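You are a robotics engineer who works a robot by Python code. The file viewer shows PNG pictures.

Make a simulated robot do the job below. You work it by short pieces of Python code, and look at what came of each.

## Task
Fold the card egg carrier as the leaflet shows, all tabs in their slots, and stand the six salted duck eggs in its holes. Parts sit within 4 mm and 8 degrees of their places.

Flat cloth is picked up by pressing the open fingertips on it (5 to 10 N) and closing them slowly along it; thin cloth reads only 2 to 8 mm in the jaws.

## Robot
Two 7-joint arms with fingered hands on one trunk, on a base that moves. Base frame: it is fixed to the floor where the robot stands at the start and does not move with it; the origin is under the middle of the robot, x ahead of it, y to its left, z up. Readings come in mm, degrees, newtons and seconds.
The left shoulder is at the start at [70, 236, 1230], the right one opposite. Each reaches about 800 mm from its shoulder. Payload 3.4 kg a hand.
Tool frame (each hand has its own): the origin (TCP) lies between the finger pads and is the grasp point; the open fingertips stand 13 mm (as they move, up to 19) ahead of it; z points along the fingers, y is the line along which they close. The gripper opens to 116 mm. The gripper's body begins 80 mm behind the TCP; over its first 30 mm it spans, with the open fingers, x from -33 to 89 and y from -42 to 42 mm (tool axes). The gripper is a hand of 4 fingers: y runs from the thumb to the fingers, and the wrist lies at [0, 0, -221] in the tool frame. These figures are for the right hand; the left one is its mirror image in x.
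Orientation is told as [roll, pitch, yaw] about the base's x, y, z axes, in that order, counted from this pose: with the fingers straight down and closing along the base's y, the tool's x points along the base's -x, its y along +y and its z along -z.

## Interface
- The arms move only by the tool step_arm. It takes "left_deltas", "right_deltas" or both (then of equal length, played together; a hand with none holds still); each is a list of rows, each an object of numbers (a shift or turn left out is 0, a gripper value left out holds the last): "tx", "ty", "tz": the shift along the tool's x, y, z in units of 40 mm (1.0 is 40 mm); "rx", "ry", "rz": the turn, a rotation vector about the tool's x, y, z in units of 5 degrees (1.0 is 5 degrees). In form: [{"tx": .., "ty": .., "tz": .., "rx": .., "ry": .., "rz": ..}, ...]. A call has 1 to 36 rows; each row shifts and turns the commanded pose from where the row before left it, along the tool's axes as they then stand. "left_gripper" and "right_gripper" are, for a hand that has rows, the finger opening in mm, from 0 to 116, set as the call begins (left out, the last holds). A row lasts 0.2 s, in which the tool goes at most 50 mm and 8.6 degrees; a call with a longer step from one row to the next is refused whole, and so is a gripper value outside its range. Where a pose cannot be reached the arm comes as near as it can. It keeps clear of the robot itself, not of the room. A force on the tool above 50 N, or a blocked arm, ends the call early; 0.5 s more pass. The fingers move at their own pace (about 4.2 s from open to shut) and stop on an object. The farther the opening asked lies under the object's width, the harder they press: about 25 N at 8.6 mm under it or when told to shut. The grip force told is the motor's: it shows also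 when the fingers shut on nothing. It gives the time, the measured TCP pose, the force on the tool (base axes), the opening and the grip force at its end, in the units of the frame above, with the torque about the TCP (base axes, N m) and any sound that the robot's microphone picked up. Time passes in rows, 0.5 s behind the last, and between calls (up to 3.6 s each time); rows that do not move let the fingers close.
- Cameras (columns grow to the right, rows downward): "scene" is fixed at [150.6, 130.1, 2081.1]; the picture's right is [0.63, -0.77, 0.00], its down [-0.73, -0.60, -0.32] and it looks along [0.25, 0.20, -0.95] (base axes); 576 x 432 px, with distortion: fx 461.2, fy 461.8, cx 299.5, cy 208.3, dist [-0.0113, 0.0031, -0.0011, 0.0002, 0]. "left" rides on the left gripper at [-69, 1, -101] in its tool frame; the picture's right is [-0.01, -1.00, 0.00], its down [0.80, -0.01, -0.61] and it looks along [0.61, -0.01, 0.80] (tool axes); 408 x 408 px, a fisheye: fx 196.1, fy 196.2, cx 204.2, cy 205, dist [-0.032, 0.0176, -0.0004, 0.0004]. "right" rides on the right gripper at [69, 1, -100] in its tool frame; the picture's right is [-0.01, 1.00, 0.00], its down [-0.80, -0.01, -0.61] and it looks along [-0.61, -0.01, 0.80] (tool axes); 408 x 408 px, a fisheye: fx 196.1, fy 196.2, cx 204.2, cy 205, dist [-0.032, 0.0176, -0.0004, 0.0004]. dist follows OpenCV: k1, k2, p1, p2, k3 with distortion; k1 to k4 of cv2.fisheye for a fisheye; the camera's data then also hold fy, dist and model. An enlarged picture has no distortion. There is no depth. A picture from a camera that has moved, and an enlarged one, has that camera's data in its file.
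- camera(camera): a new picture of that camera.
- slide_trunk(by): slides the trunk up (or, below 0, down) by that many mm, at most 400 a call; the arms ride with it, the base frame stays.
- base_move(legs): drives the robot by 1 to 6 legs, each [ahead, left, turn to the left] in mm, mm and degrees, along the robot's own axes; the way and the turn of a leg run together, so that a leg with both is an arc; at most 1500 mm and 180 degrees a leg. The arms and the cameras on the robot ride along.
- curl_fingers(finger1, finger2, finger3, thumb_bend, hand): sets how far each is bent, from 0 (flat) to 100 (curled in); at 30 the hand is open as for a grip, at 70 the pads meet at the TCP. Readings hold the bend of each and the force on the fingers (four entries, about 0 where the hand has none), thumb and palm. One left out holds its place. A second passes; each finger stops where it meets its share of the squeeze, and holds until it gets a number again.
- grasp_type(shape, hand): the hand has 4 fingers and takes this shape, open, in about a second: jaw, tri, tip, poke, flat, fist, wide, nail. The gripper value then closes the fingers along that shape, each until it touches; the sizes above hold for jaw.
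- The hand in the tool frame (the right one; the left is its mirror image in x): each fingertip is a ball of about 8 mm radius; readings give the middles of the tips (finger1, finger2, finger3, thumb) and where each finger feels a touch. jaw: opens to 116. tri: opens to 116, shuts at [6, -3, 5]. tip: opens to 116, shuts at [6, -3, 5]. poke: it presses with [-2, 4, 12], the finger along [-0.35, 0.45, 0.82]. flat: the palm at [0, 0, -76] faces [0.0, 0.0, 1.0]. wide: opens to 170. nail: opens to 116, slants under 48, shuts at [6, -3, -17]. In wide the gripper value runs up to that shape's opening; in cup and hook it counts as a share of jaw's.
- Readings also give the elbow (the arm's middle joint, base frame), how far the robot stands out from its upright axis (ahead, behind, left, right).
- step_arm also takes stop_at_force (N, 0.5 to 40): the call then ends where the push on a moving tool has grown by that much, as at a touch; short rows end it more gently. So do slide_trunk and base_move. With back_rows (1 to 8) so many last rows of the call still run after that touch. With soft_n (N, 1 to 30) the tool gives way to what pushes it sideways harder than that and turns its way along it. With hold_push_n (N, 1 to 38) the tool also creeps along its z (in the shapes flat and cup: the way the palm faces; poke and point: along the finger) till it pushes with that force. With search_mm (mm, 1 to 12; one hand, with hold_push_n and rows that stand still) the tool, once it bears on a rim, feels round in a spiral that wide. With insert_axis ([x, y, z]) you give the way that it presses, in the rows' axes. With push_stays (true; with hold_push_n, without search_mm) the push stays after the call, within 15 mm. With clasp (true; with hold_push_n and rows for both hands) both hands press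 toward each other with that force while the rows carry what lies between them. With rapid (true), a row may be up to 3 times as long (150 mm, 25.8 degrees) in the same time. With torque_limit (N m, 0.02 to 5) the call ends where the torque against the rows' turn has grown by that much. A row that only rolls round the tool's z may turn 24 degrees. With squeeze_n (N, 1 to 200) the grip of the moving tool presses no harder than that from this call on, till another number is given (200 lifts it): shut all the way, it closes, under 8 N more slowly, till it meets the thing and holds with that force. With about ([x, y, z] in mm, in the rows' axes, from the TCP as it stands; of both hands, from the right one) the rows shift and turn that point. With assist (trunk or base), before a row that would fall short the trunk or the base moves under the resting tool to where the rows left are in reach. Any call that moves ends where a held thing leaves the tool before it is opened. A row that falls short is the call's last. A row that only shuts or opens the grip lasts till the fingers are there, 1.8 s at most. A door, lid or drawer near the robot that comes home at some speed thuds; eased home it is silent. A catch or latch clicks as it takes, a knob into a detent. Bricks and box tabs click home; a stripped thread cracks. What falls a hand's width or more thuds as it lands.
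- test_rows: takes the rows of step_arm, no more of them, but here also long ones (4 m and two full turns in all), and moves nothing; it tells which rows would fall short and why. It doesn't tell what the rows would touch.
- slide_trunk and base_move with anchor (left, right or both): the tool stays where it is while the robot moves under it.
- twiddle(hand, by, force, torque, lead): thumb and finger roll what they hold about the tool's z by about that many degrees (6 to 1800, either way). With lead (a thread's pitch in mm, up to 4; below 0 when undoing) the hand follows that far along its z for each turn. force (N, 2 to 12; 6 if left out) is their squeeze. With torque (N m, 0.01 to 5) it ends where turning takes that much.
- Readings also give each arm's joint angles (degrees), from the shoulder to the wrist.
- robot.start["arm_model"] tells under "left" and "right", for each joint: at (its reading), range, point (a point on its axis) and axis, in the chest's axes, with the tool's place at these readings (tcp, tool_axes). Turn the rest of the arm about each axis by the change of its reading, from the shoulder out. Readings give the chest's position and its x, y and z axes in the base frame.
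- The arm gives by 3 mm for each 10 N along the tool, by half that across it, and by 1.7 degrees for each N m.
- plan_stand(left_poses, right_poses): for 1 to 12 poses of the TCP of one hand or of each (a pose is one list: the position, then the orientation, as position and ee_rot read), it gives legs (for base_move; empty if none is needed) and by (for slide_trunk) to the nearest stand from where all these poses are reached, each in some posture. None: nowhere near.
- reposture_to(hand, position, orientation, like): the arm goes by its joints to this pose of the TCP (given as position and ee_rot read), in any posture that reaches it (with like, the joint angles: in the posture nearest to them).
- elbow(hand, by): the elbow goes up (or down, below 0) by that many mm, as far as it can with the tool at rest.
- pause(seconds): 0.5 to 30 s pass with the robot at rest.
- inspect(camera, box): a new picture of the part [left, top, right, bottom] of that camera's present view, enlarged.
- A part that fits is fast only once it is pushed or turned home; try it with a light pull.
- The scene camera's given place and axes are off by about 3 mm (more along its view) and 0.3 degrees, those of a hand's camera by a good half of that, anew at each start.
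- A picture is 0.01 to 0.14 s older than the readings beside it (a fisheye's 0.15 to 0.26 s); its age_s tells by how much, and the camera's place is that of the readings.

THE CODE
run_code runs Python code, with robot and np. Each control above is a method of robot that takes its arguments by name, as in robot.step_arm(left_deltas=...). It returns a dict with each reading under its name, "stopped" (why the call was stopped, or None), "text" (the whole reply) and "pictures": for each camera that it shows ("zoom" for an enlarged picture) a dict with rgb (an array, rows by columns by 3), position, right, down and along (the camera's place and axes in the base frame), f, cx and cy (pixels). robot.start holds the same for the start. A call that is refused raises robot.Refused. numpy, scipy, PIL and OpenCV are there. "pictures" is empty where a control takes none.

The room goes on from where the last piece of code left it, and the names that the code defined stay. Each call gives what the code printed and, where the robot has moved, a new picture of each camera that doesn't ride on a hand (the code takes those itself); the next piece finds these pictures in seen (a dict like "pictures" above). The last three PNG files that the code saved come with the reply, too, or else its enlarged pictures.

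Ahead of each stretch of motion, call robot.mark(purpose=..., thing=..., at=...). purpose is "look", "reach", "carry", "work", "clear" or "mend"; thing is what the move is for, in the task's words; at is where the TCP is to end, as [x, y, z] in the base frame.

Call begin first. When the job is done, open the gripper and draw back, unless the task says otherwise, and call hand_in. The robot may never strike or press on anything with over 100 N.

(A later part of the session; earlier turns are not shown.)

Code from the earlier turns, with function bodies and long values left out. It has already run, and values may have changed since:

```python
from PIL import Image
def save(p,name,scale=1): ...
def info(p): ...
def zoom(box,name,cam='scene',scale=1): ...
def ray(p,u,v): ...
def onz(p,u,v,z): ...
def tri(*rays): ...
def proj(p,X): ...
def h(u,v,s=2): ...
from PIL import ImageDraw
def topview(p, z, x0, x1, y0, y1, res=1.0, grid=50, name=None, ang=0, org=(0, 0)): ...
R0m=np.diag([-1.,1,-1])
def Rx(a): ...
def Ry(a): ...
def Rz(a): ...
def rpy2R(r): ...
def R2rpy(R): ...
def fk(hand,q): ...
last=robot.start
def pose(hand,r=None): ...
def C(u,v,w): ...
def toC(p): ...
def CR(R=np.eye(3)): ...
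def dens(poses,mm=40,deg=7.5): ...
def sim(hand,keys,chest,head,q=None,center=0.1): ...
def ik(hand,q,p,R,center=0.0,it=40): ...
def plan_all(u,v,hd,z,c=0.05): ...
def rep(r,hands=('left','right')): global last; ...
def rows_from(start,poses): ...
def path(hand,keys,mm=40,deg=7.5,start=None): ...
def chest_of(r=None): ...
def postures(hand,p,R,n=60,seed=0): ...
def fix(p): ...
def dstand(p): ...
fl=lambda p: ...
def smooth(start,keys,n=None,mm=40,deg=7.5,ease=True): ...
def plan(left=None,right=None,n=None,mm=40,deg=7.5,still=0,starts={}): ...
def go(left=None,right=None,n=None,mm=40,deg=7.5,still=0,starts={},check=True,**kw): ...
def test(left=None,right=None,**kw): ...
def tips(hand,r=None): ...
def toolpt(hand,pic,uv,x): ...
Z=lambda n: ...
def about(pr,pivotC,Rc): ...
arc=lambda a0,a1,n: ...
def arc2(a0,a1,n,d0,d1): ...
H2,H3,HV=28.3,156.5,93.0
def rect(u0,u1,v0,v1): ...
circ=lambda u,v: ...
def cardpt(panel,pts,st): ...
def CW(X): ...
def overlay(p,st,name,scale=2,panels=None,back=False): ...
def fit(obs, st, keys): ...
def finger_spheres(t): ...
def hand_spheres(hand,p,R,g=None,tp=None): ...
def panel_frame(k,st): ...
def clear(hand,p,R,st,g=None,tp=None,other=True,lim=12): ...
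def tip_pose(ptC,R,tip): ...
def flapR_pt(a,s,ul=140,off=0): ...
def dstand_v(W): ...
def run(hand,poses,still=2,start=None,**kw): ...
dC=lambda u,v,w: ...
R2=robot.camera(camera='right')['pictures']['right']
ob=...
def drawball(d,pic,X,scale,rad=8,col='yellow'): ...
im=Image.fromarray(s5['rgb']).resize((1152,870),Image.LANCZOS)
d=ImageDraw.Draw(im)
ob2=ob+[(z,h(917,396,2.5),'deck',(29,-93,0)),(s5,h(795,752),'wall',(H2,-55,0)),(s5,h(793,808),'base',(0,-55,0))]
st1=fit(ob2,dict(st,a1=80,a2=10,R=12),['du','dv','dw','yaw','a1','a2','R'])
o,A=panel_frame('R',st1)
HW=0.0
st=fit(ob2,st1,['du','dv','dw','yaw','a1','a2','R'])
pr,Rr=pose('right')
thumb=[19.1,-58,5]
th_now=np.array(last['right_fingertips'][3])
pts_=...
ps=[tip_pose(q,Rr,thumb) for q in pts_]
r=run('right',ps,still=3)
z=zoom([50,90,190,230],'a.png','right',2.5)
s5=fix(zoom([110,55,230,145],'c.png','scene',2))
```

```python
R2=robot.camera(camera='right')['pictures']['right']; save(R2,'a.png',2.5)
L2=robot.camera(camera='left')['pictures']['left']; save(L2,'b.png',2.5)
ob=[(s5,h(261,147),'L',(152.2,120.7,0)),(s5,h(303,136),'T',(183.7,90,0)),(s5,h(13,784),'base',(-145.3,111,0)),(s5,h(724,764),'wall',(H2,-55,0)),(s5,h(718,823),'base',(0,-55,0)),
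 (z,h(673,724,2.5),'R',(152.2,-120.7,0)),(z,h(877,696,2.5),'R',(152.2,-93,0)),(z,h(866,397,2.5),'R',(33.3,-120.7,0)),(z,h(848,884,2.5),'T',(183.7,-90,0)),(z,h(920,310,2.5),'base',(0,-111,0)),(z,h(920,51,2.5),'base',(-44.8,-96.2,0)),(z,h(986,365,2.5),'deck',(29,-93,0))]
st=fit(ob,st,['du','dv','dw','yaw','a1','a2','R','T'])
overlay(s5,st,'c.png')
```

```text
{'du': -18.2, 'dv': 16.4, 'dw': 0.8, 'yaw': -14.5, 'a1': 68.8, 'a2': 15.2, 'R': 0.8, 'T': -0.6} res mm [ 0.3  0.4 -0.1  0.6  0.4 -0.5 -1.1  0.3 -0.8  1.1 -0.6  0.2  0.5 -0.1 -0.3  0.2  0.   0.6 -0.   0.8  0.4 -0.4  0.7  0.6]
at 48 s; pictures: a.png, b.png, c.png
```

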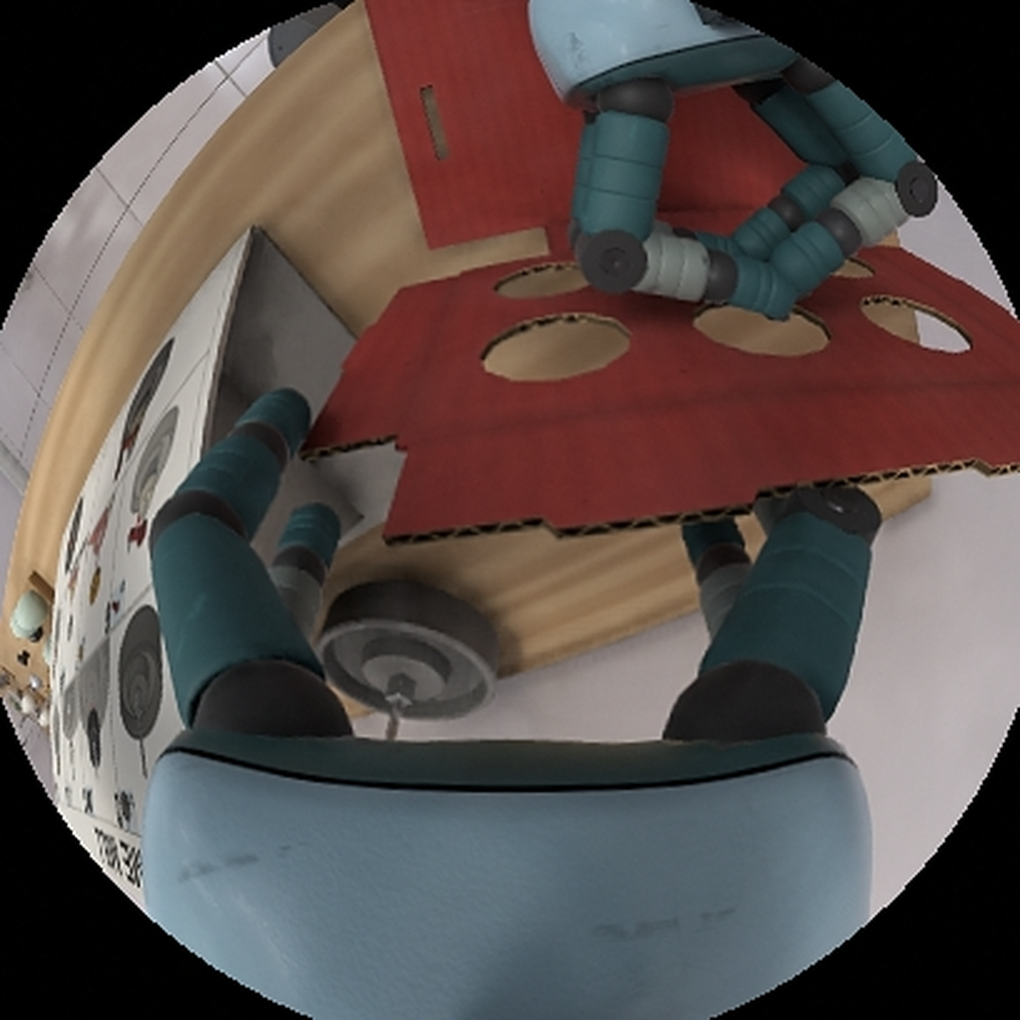

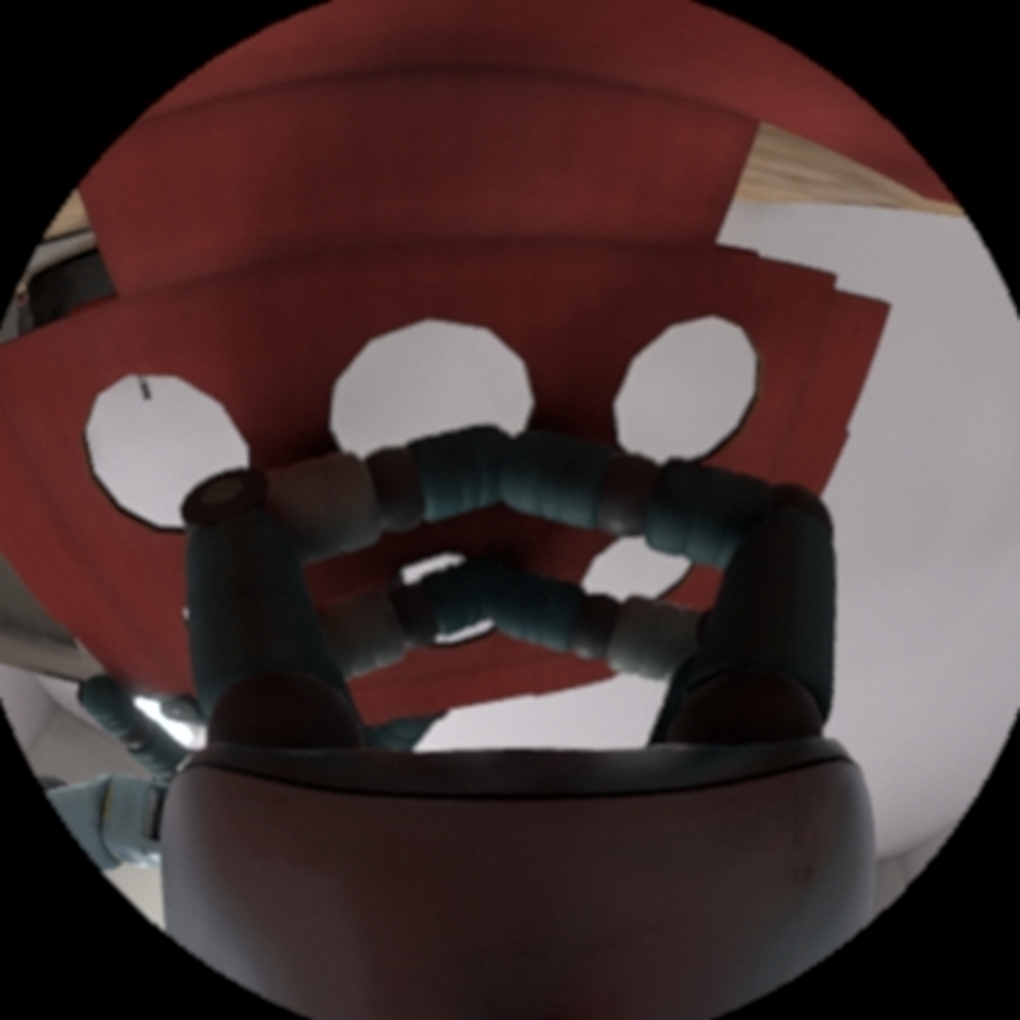

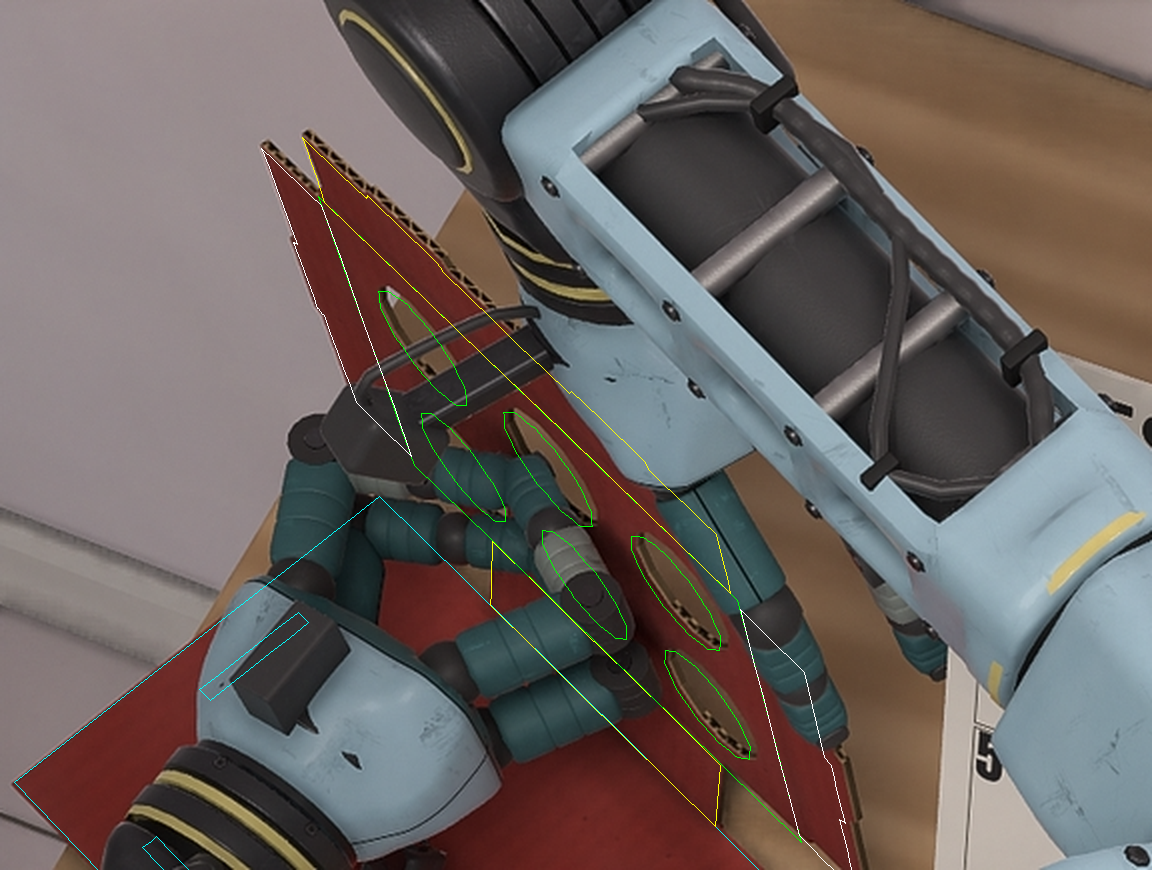

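```python
def deck_pose(st,n,u=92.6,v=0):
    o,A=panel_frame('deck',st); return (o+A@[u,v,n],A@Rz(-180)@R0m)
tgt=deck_pose(st,28)
pl,Rl=pose('left')
keys=[(pl+Rl@[2,0,-15],Rl),tgt]
for p,R in smooth(pose('left'),keys,5): print(toC(p),clear('left',p,R,st,tp=last['left_fingertips']))
print(clear('left',*tgt,st,g=116),clear('left',*deck_pose(st,-10),st,g=97))
robot.mark(purpose='mend',thing='deck of the card egg carrier',at=fl(deck_pose(st,-8)[0]))
r=go(left=keys,n=5)
r=robot.grasp_type(shape='jaw',hand='left'); rep(r)
r=go(left=[deck_pose(st,19)],n=3,still=1,left_gripper=97,squeeze_n=200); print(r['left_fingertips'])
def showballs(pic,name,scale,st=None,hands=('left','right'),panels=None,back=False):
    if st is not None: overlay(pic,st,name,scale,panels,back)
    else: save(pic,name,scale)
    im=Image.open(name); d=ImageDraw.Draw(im)
    for hd in hands:
        for t in tips(hd):
            if (C(*t)-pic['position'])@pic['along']>5: drawball(d,pic,C(*t),scale,col='orange')
    im.save(name)
L2=robot.camera(camera='left')['pictures']['left']; showballs(L2,'a.png',3,st,panels=['deck','L','R','T'])
R2=robot.camera(camera='right')['pictures']['right']; showballs(R2,'b.png',3,st,panels=['deck','L','R','T'])
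s5=fix(zoom([110,55,230,145],'c.png','scene',2)); showballs(s5,'c.png',2,st)
```

```text
[-2.9 27.8 92.3] {'base': (5.4, 'cam'), 'table': (7.9, 'cam')}
[-12.8  26.4  93.1] {'base': (8.0, 'cam'), 'table': (10.5, 'cam')}
[-20.9  24.6  93.7] {'base': (10.4, 'cam'), 'table': (12.9, 'cam')}
[-26.5  22.2  94. ] {'table': (15.0, 'cam')}
[-28.8  19.1  94.1] {'table': (16.9, 'cam')}
{'table': (16.9, 'cam')} {'base': (10.4, 'cam'), 'deck': (-8.2, 'f0d'), 'table': (13.0, 'cam'), 'other': (35.3, 'f1tip')}
t 49.7 stopped: stopped in row 5 (left hand): the held thing left the tool; the commanded pose is now the measured one
left C [-27.1  19.7  94.1] base [427.1 857.6 946.1] rpyC [  0.8  84.5 168.2] F_C [ 0.3 -0.7 -0.3] M [0.01, -0.02, 0.0] grip 0.0 10.4 ff [0.0, 0.0, 0.0, 0.0, 0.0, 0.1] q [13.6, 33.6, -82.6, 97.0, -82.8, -52.3, 25.8]
  * left joints allow a turn about the tool's z of [200.0, -140.0]
  * stopped in row 5 (left hand) the held thing left the tool; the commanded pose is now the measured one
t 50.6 stopped: None
left C [-26.9  19.7  93.6] base [427.3 857.7 945.6] rpyC [ -0.2  84.5 167.2] F_C [ 0.1  0.9 -0.9] M [0.08, 0.01, 0.03] grip 114.8 0.1 ff [2.1, 0.0, 0.0, 0.0, 0.8, 0.0] q [13.6, 33.6, -82.7, 96.9, -82.8, -52.3, 25.8]
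right C [  9.2 -66.9 143.2] base [475.7 777.3 995.2] rpyC [ -2.7  -1.2 -25.1] F_C [ 1.2 -1.8  1.1] M [0.01, 0.04, -0.06] grip 99.0 0.1 ff [1.1, 0.1, 0.0, 0.0, 0.9, 0.0] q [47.9, 24.5, -65.1, 99.7, 52.4, -102.2, 10.4]
  * left_touch [[-14.5, 71.2, 12.1], None, None, [-17.8, -69.1, 10.8]]
  * right_touch [[26.4, 54.9, -38.0], None, None, [16.6, -51.8, 5.0]]
t 52.1 stopped: None
left C [-19.8  16.5  94.5] base [434.8 855.5 946.5] rpyC [  1.7  84.  167. ] F_C [ 0.6 -0.9 -0.3] M [0.03, -0.02, -0.01] grip 98.3 0.2 ff [0.1, 0.0, 0.0, 0.0, 0.1, 0.1] q [14.9, 34.0, -82.7, 96.8, -82.4, -49.7, 26.6]
  * left joints allow a turn about the tool's z of [200.0, -140.0]
[[-18.8, 55.8, 5.4], [19.1, 55.9, 4.5], [19.0, -55.9, 5.3], [-19.3, -55.8, 5.3]]
at 52 s; pictures: scene, a.png, b.png, c.png
```

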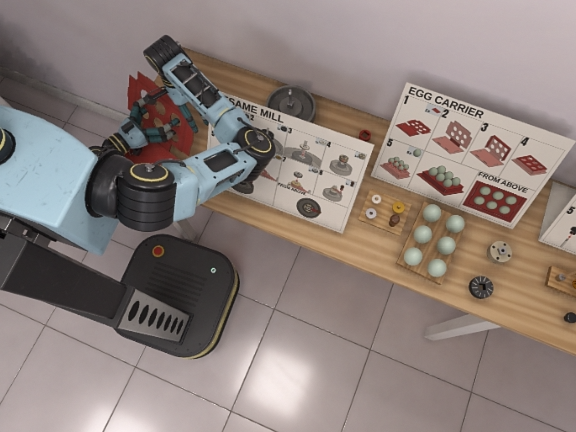

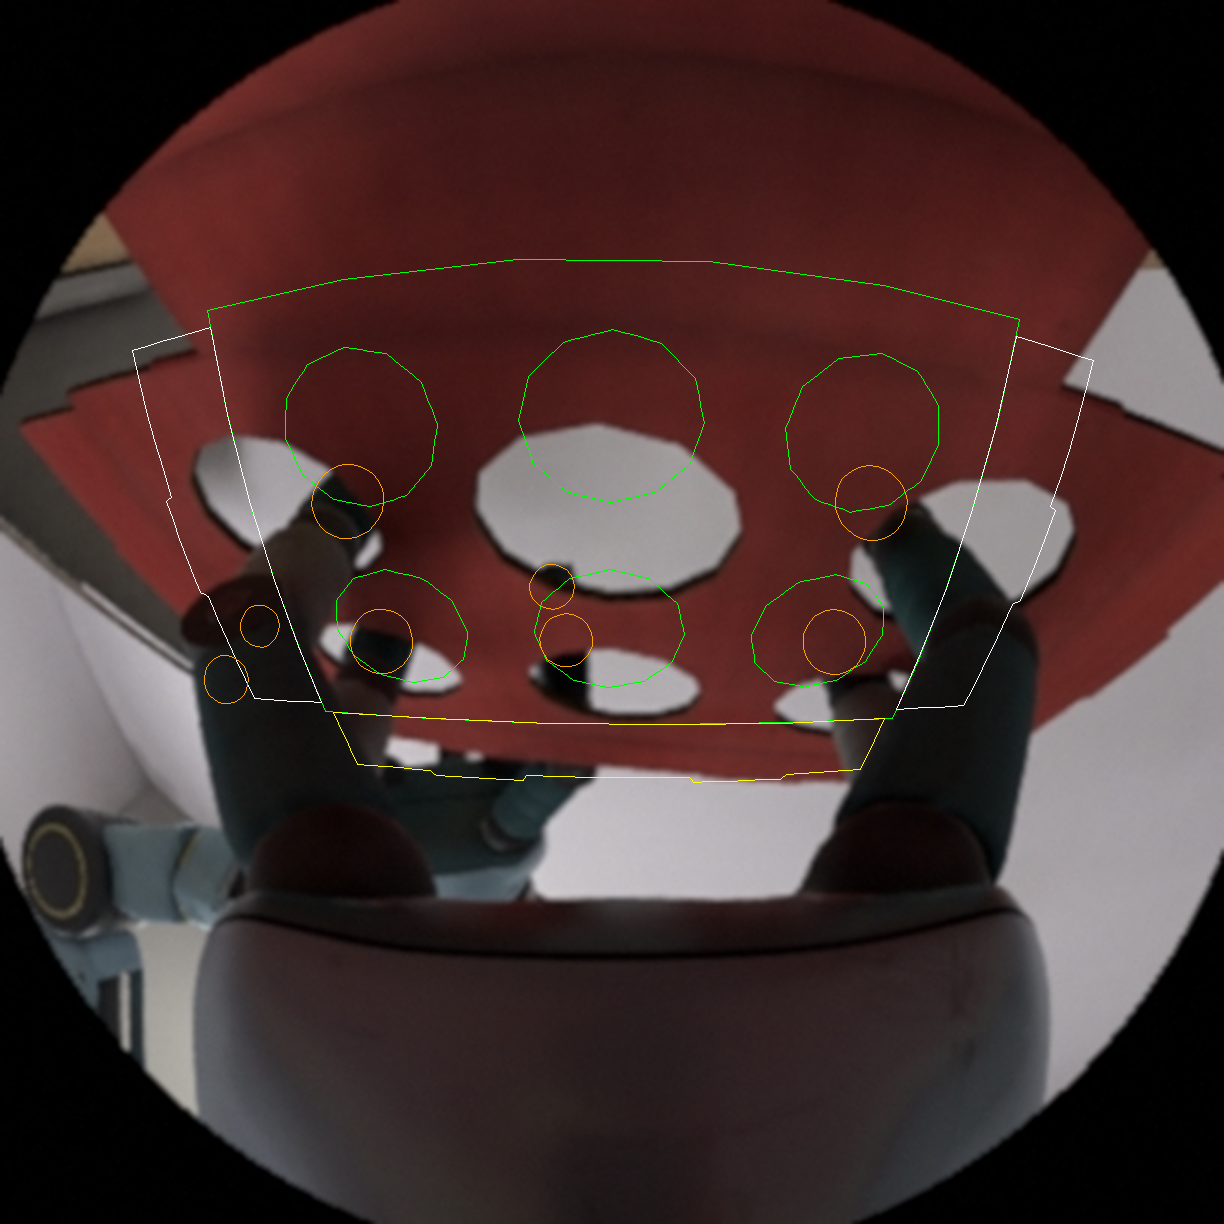

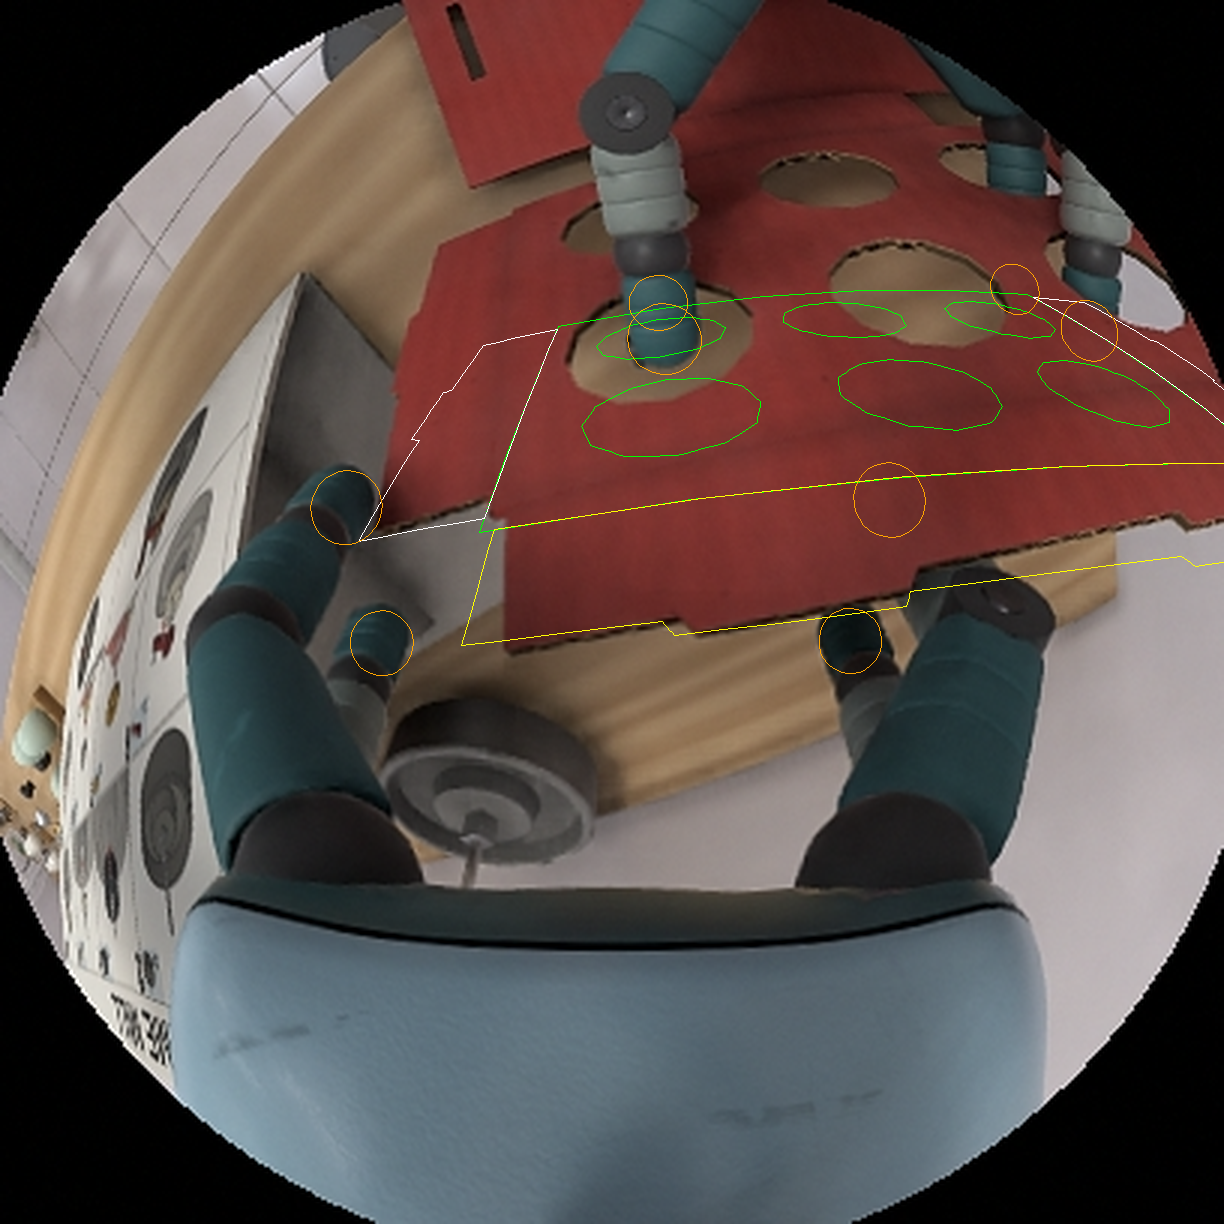

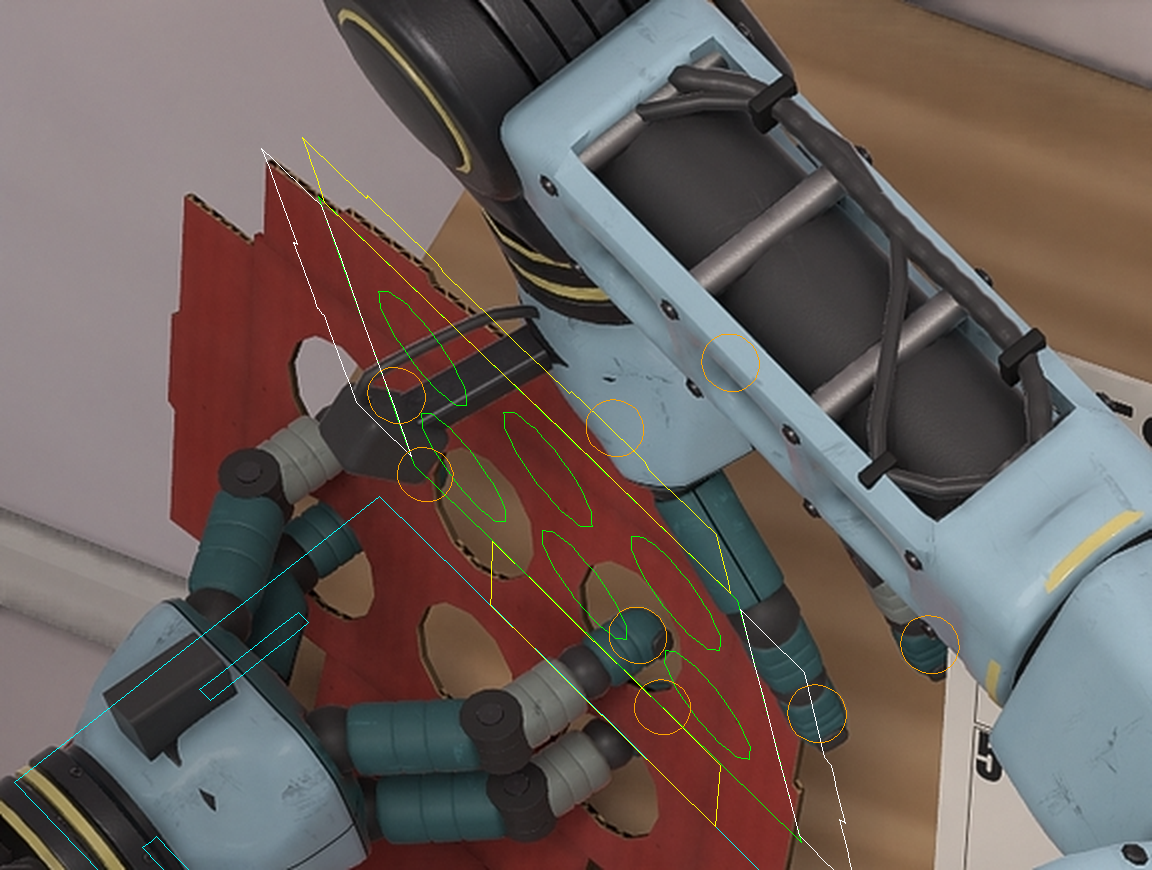

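```python
ob=[(s5,h(185,199),'L',(152.2,120.7,0)),(s5,h(266,162),'T',(183.7,90,0)),(s5,h(170,518),'L',(33.3,120.7,0)),
 (R2,h(471,188,3),'base',(0,-111,0)),(R2,h(472,80,3),'base',(-44.8,-96.2,0)),(R2,h(440,245,3),'R',(33.3,-120.7,0)),(R2,h(505,648,3),'T',(183.7,-90,0)),(R2,h(487,499,3),'R',(152.2,-93,0)),
 (L2,h(1063,383,3),'wall',(H2,55,0)),(L2,h(198,352,3),'wall',(H2,-55,0)),(L2,h(20,426,3),'R',(33.3,-120.7,0)),(L2,h(599,424,3),'deck',(44.2,0,0))]
st=fit(ob,dict(st,du=-70,a1=55,a2=5),['du','dv','dw','yaw','a1','a2','R','T'])
showballs(L2,'a.png',2.5,st,panels=['deck','L','R','T','wall']); showballs(R2,'b.png',2.5,st)
s6=fix(zoom([70,60,250,210],'c.png','scene',2)); showballs(s6,'c.png',2,st)
o,A=panel_frame('deck',st); print((CW(tips('left'))-o)@A)
```

```text
{'du': -78.7, 'dv': 27.9, 'dw': 14.4, 'yaw': -8.6, 'a1': 57.6, 'a2': 5.6, 'R': -5.0, 'T': -0.8} res mm [ 0.3  0.4 -0.5  1.   3.3  1.2  0.9  0.7  0.4 -1.3  1.6  0.9  1.4  0.4  2.  -1.8 -0.4  0.1 -1.1  1.9 -0.1  1.7 -0.4  0.8]
[[ 80.4 -58.4 -21.1]
 [115.6 -58.7  -6.8]
 [120.8  52.4 -18.3]
 [ 84.9  52.6 -31.8]]
at 52 s; pictures: a.png, b.png, c.png
```

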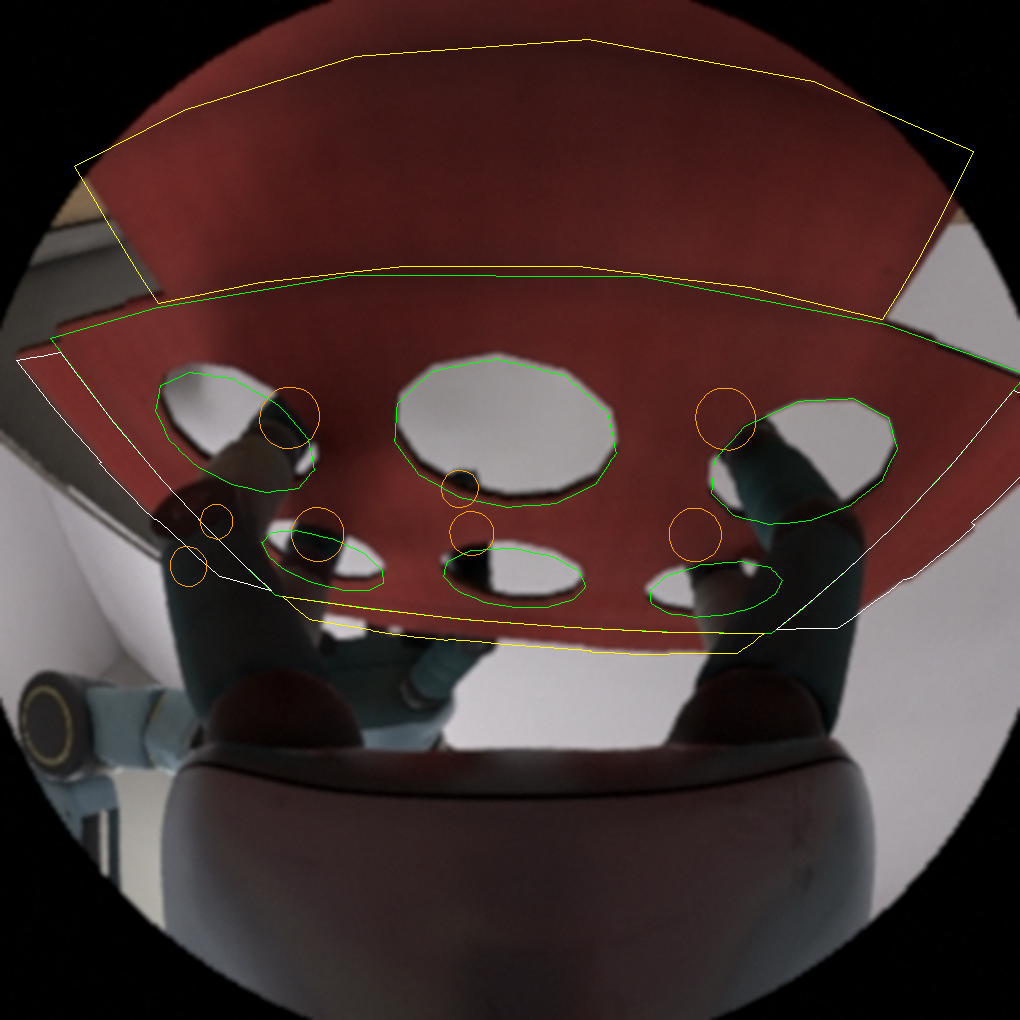

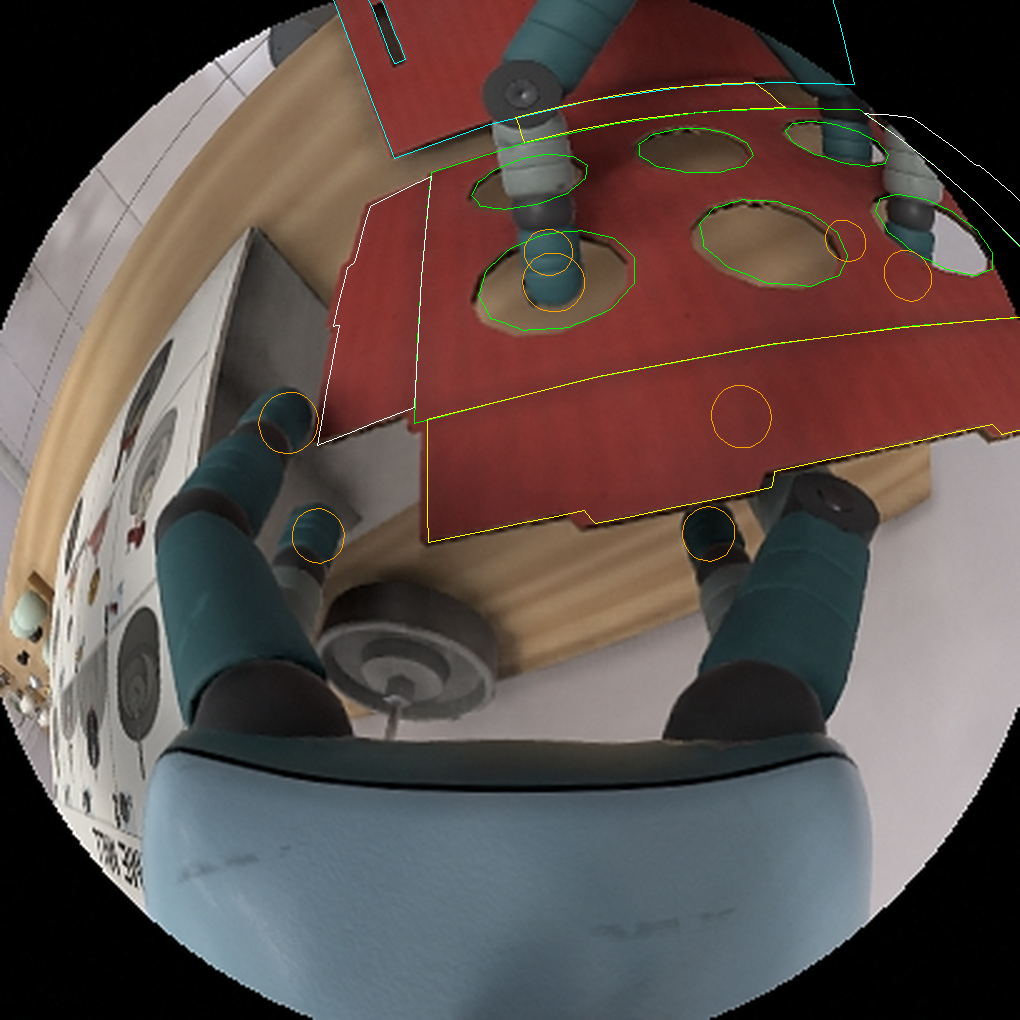

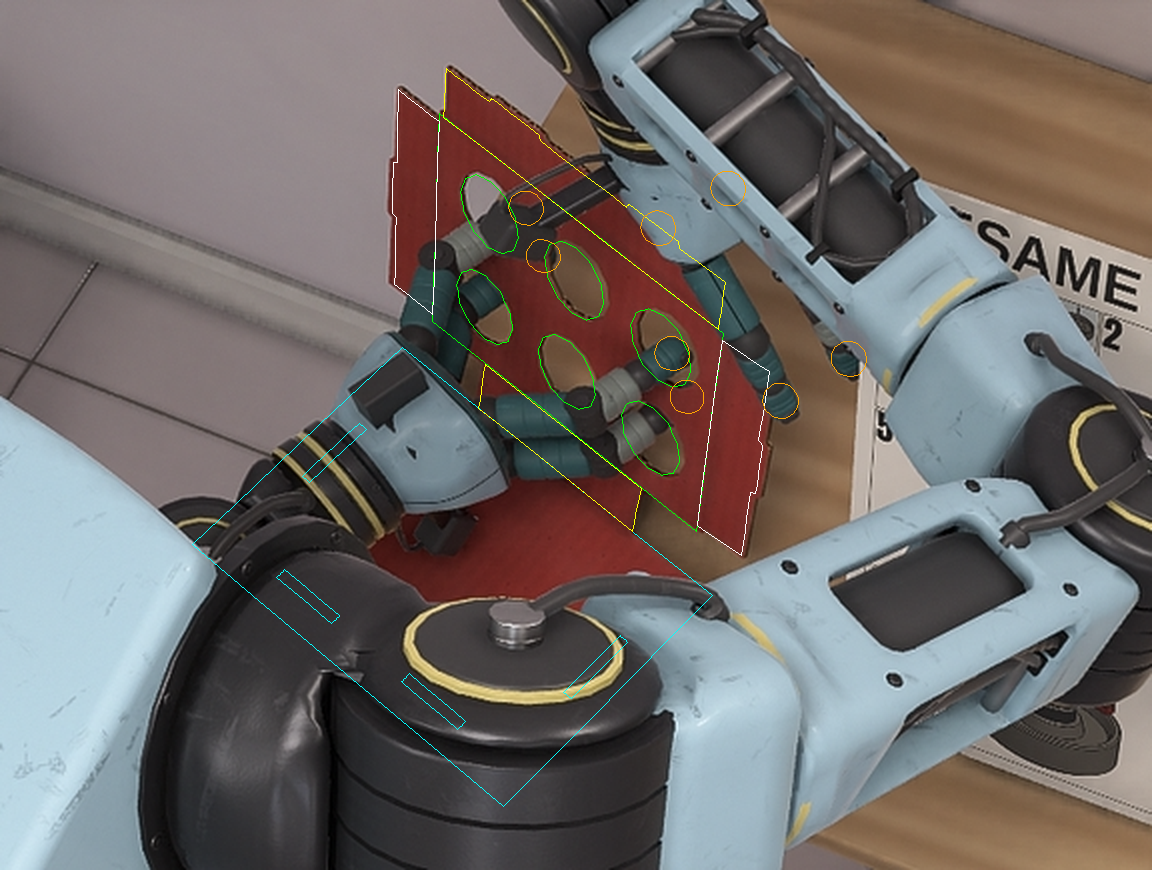

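```python
def cardpt(panel,pts,st):
    X=np.array(pts,float).reshape(-1,3)
    def rot(X,o,R): o=np.array(o,float); return (X-o)@R.T+o
    if panel=='L': X=rot(X,(0,HV,HW),Rx(st['L']))
    if panel=='R': X=rot(X,(0,-HV,HW),Rx(-st['R']))
    if panel=='T': X=rot(X,(H3,0,HW),Ry(-st['T']))
    if panel in('deck','L','R','T'): X=rot(X,(H2,0,HW),Ry(-st['a2']))
    if panel!='base': X=rot(X,(0,0,HW),Ry(-st['a1']))
    return X@(Rz(st['yaw'])@Ry(st['pitch'])@Rx(st.get('roll',0))).T+[st['du'],st['dv'],st['dw']]
ob3=ob+[(R2,h(446,6,3),'base',(-84,-96.2,0)),(R2,h(905,93,3),'base',(0,55,0))]
st=fit(ob3,dict(st,roll=0,R=0,T=0),['du','dv','dw','yaw','a1','a2','pitch','roll'])
o,A=panel_frame('deck',st); print((CW(tips('left'))-o)@A)
print(cardpt('base',[(0,111,0),(0,-111,0),(-145,111,0),(-145,-111,0)],st))
rep(last)
z=zoom([100,0,330,130],'a.png','right',2.5); overlay(z,st,'a.png',2.5)
```

```text
{'du': -80.5, 'dv': 28.1, 'dw': 16.2, 'yaw': -8.0, 'a1': 46.4, 'a2': 11.3, 'pitch': -5.4, 'roll': 1.2} res mm [ 0.1  0.5 -0.   1.6  1.9  0.7  0.8  0.4  1.  -0.4  1.5  0.9  0.2  0.8  1.4 -0.6 -0.9  1.4 -0.7  0.7 -0.8  0.4 -0.9  0.8  0.1 -0.4  0.7 -0.5]
[[ 80.9 -57.7 -19.4]
 [116.  -57.3  -5. ]
 [119.8  53.6 -18.8]
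 [ 84.   53.  -32.4]]
[[ -65.2  138.    18.5]
 [ -95.8  -81.8   13.9]
 [-208.1  158.2    4.8]
 [-238.7  -61.7    0.2]]
t 52.1 stopped: None
left C [-19.8  16.5  94.5] base [434.8 855.5 946.5] rpyC [  1.7  84.  167. ] F_C [ 0.6 -0.9 -0.3] M [0.03, -0.02, -0.01] grip 98.3 0.2 ff [0.1, 0.0, 0.0, 0.0, 0.1, 0.1] q [14.9, 34.0, -82.7, 96.8, -82.4, -49.7, 26.6]
right C [  9.  -66.6 143. ] base [475.4 777.5 995. ] rpyC [ -2.7  -1.2 -25. ] F_C [-0.  -0.2  0. ] M [-0.01, -0.01, 0.03] grip 100.9 0.1 ff [0.1, 0.0, 0.1, 0.1, 0.1, 0.1] q [47.9, 24.5, -65.1, 99.8, 52.3, -102.2, 10.4]
  * left joints allow a turn about the tool's z of [200.0, -140.0]
at 52 s; pictures: a.png
```

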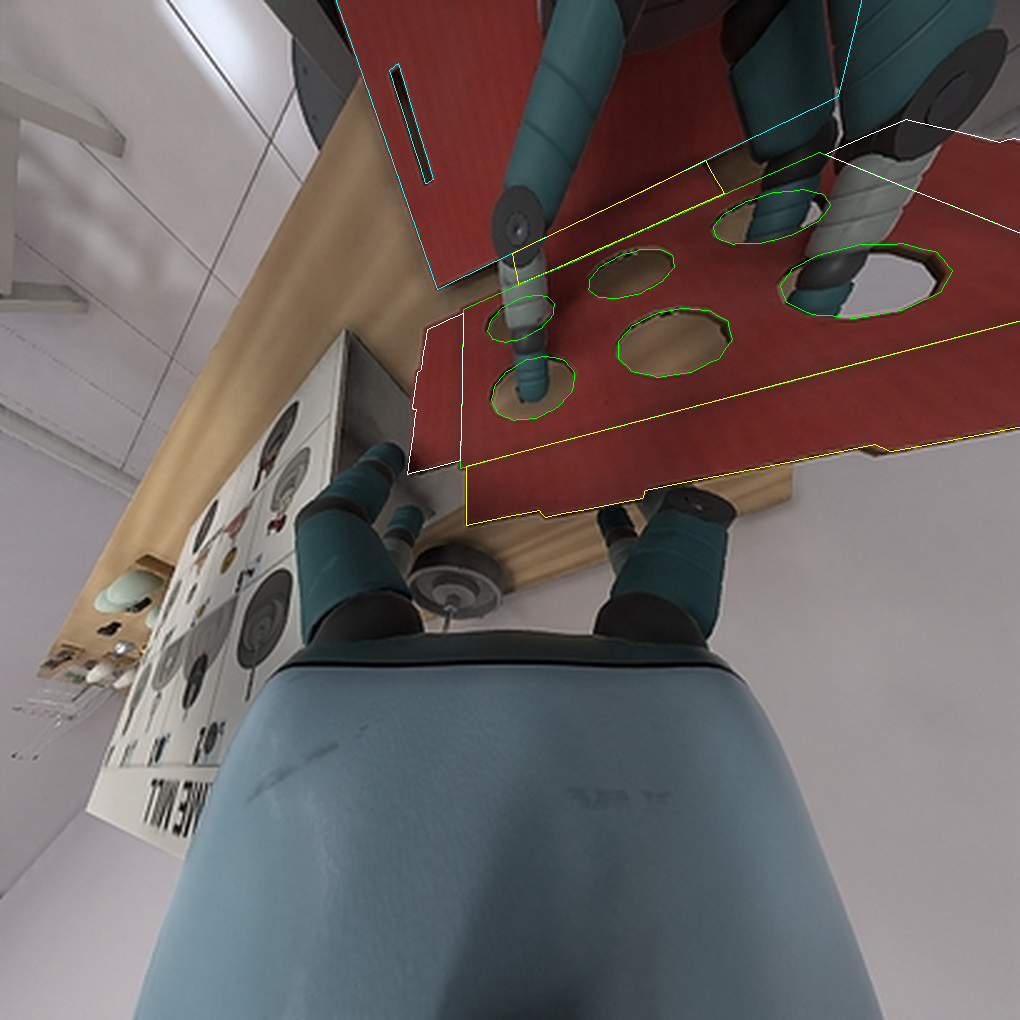

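```python
stf=dict(st,dw=0.8,pitch=0,roll=0,du=-79.5,yaw=-9)
tgt=deck_pose(stf,-12); print(toC(tgt[0]))
pr,Rr=pose('right')
rk=[(pr+dC(25,-1.5,0),Rr),(C(78,-62,146),Rr)]
for p,R in smooth(pose('right'),rk,6): print(toC(p),clear('right',p,R,st,tp=last['right_fingertips']))
robot.mark(purpose='mend',thing='deck of the card egg carrier',at=fl(tgt[0]))
lp=[pose('left')]*2+smooth(pose('left'),[tgt],6); rp=smooth(pose('right'),rk,5); rp+=[rp[-1]]*3
d=dict(left_deltas=rows_from(pose('left'),lp),right_deltas=rows_from(pose('right'),rp)); print(robot.test_rows(**d)['text'][:200])
r=robot.step_arm(**d); rep(r)
L2=robot.camera(camera='left')['pictures']['left']; showballs(L2,'a.png',3,stf,panels=['deck','L','R','T','wall'])
R2=robot.camera(camera='right')['pictures']['right']; showballs(R2,'b.png',3,stf,panels=['deck','L','R','T'])
s5=fix(zoom([100,65,220,155],'c.png','scene',2)); showballs(s5,'c.png',2,stf)
```

```text
[-16.3  18.1  69.3]
[ 20.5 -67.7 143. ] {'R': (-0.3, 'f3d'), 'T': (11.3, 'f0d'), 'stand': (12.5, 'f2p')}
[ 32.2 -68.1 143. ] {'R': (8.2, 'f3d'), 'stand': (18.3, 'f2p')}
[ 43.8 -67.9 143.2] {'stand': (26.2, 'f2p')}
[ 55.3 -66.7 143.8] {'stand': (29.5, 'f3p')}
[ 66.8 -64.7 144.8] {'stand': (34.9, 'f3p')}
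[ 78. -62. 146.] {}
every row is in reach
left fingertips at the last pose, as now bent (base frame): [[431.0, 801.0, 902.0], [451.0, 801.0, 934.0], [452.0, 913.0, 934.0], [432.0, 913.0, 902.0]]
right fingertips at the l
t 54.3 stopped: None
left C [-17.4  17.6  68.9] base [437.  857.  920.9] rpyC [ -0.1  57.8 170.9] F_C [ 0.2  0.7 -0.6] M [-0.03, 0.0, 0.01] grip 98.3 0.0 ff [0.0, 0.0, 0.0, 0.0, 0.1, 0.0] q [17.2, 32.5, -77.7, 107.7, -33.5, -54.0, -11.9]
right C [ 78.6 -61.8 146.9] base [543.6 792.5 998.9] rpyC [ -2.7  -1.2 -25. ] F_C [0.8 0.3 0.7] M [-0.02, -0.01, -0.03] grip 100.9 0.1 ff [0.0, 0.0, 0.1, 0.0, 0.1, 0.0] q [53.8, 19.6, -63.5, 82.9, 53.3, -99.2, -0.1]
  * left joints allow a turn about the tool's z of [220.0, -200.0]
  * right joints allow a turn about the tool's z of [200.0, -180.0]
at 54 s; pictures: scene, a.png, b.png, c.png
```

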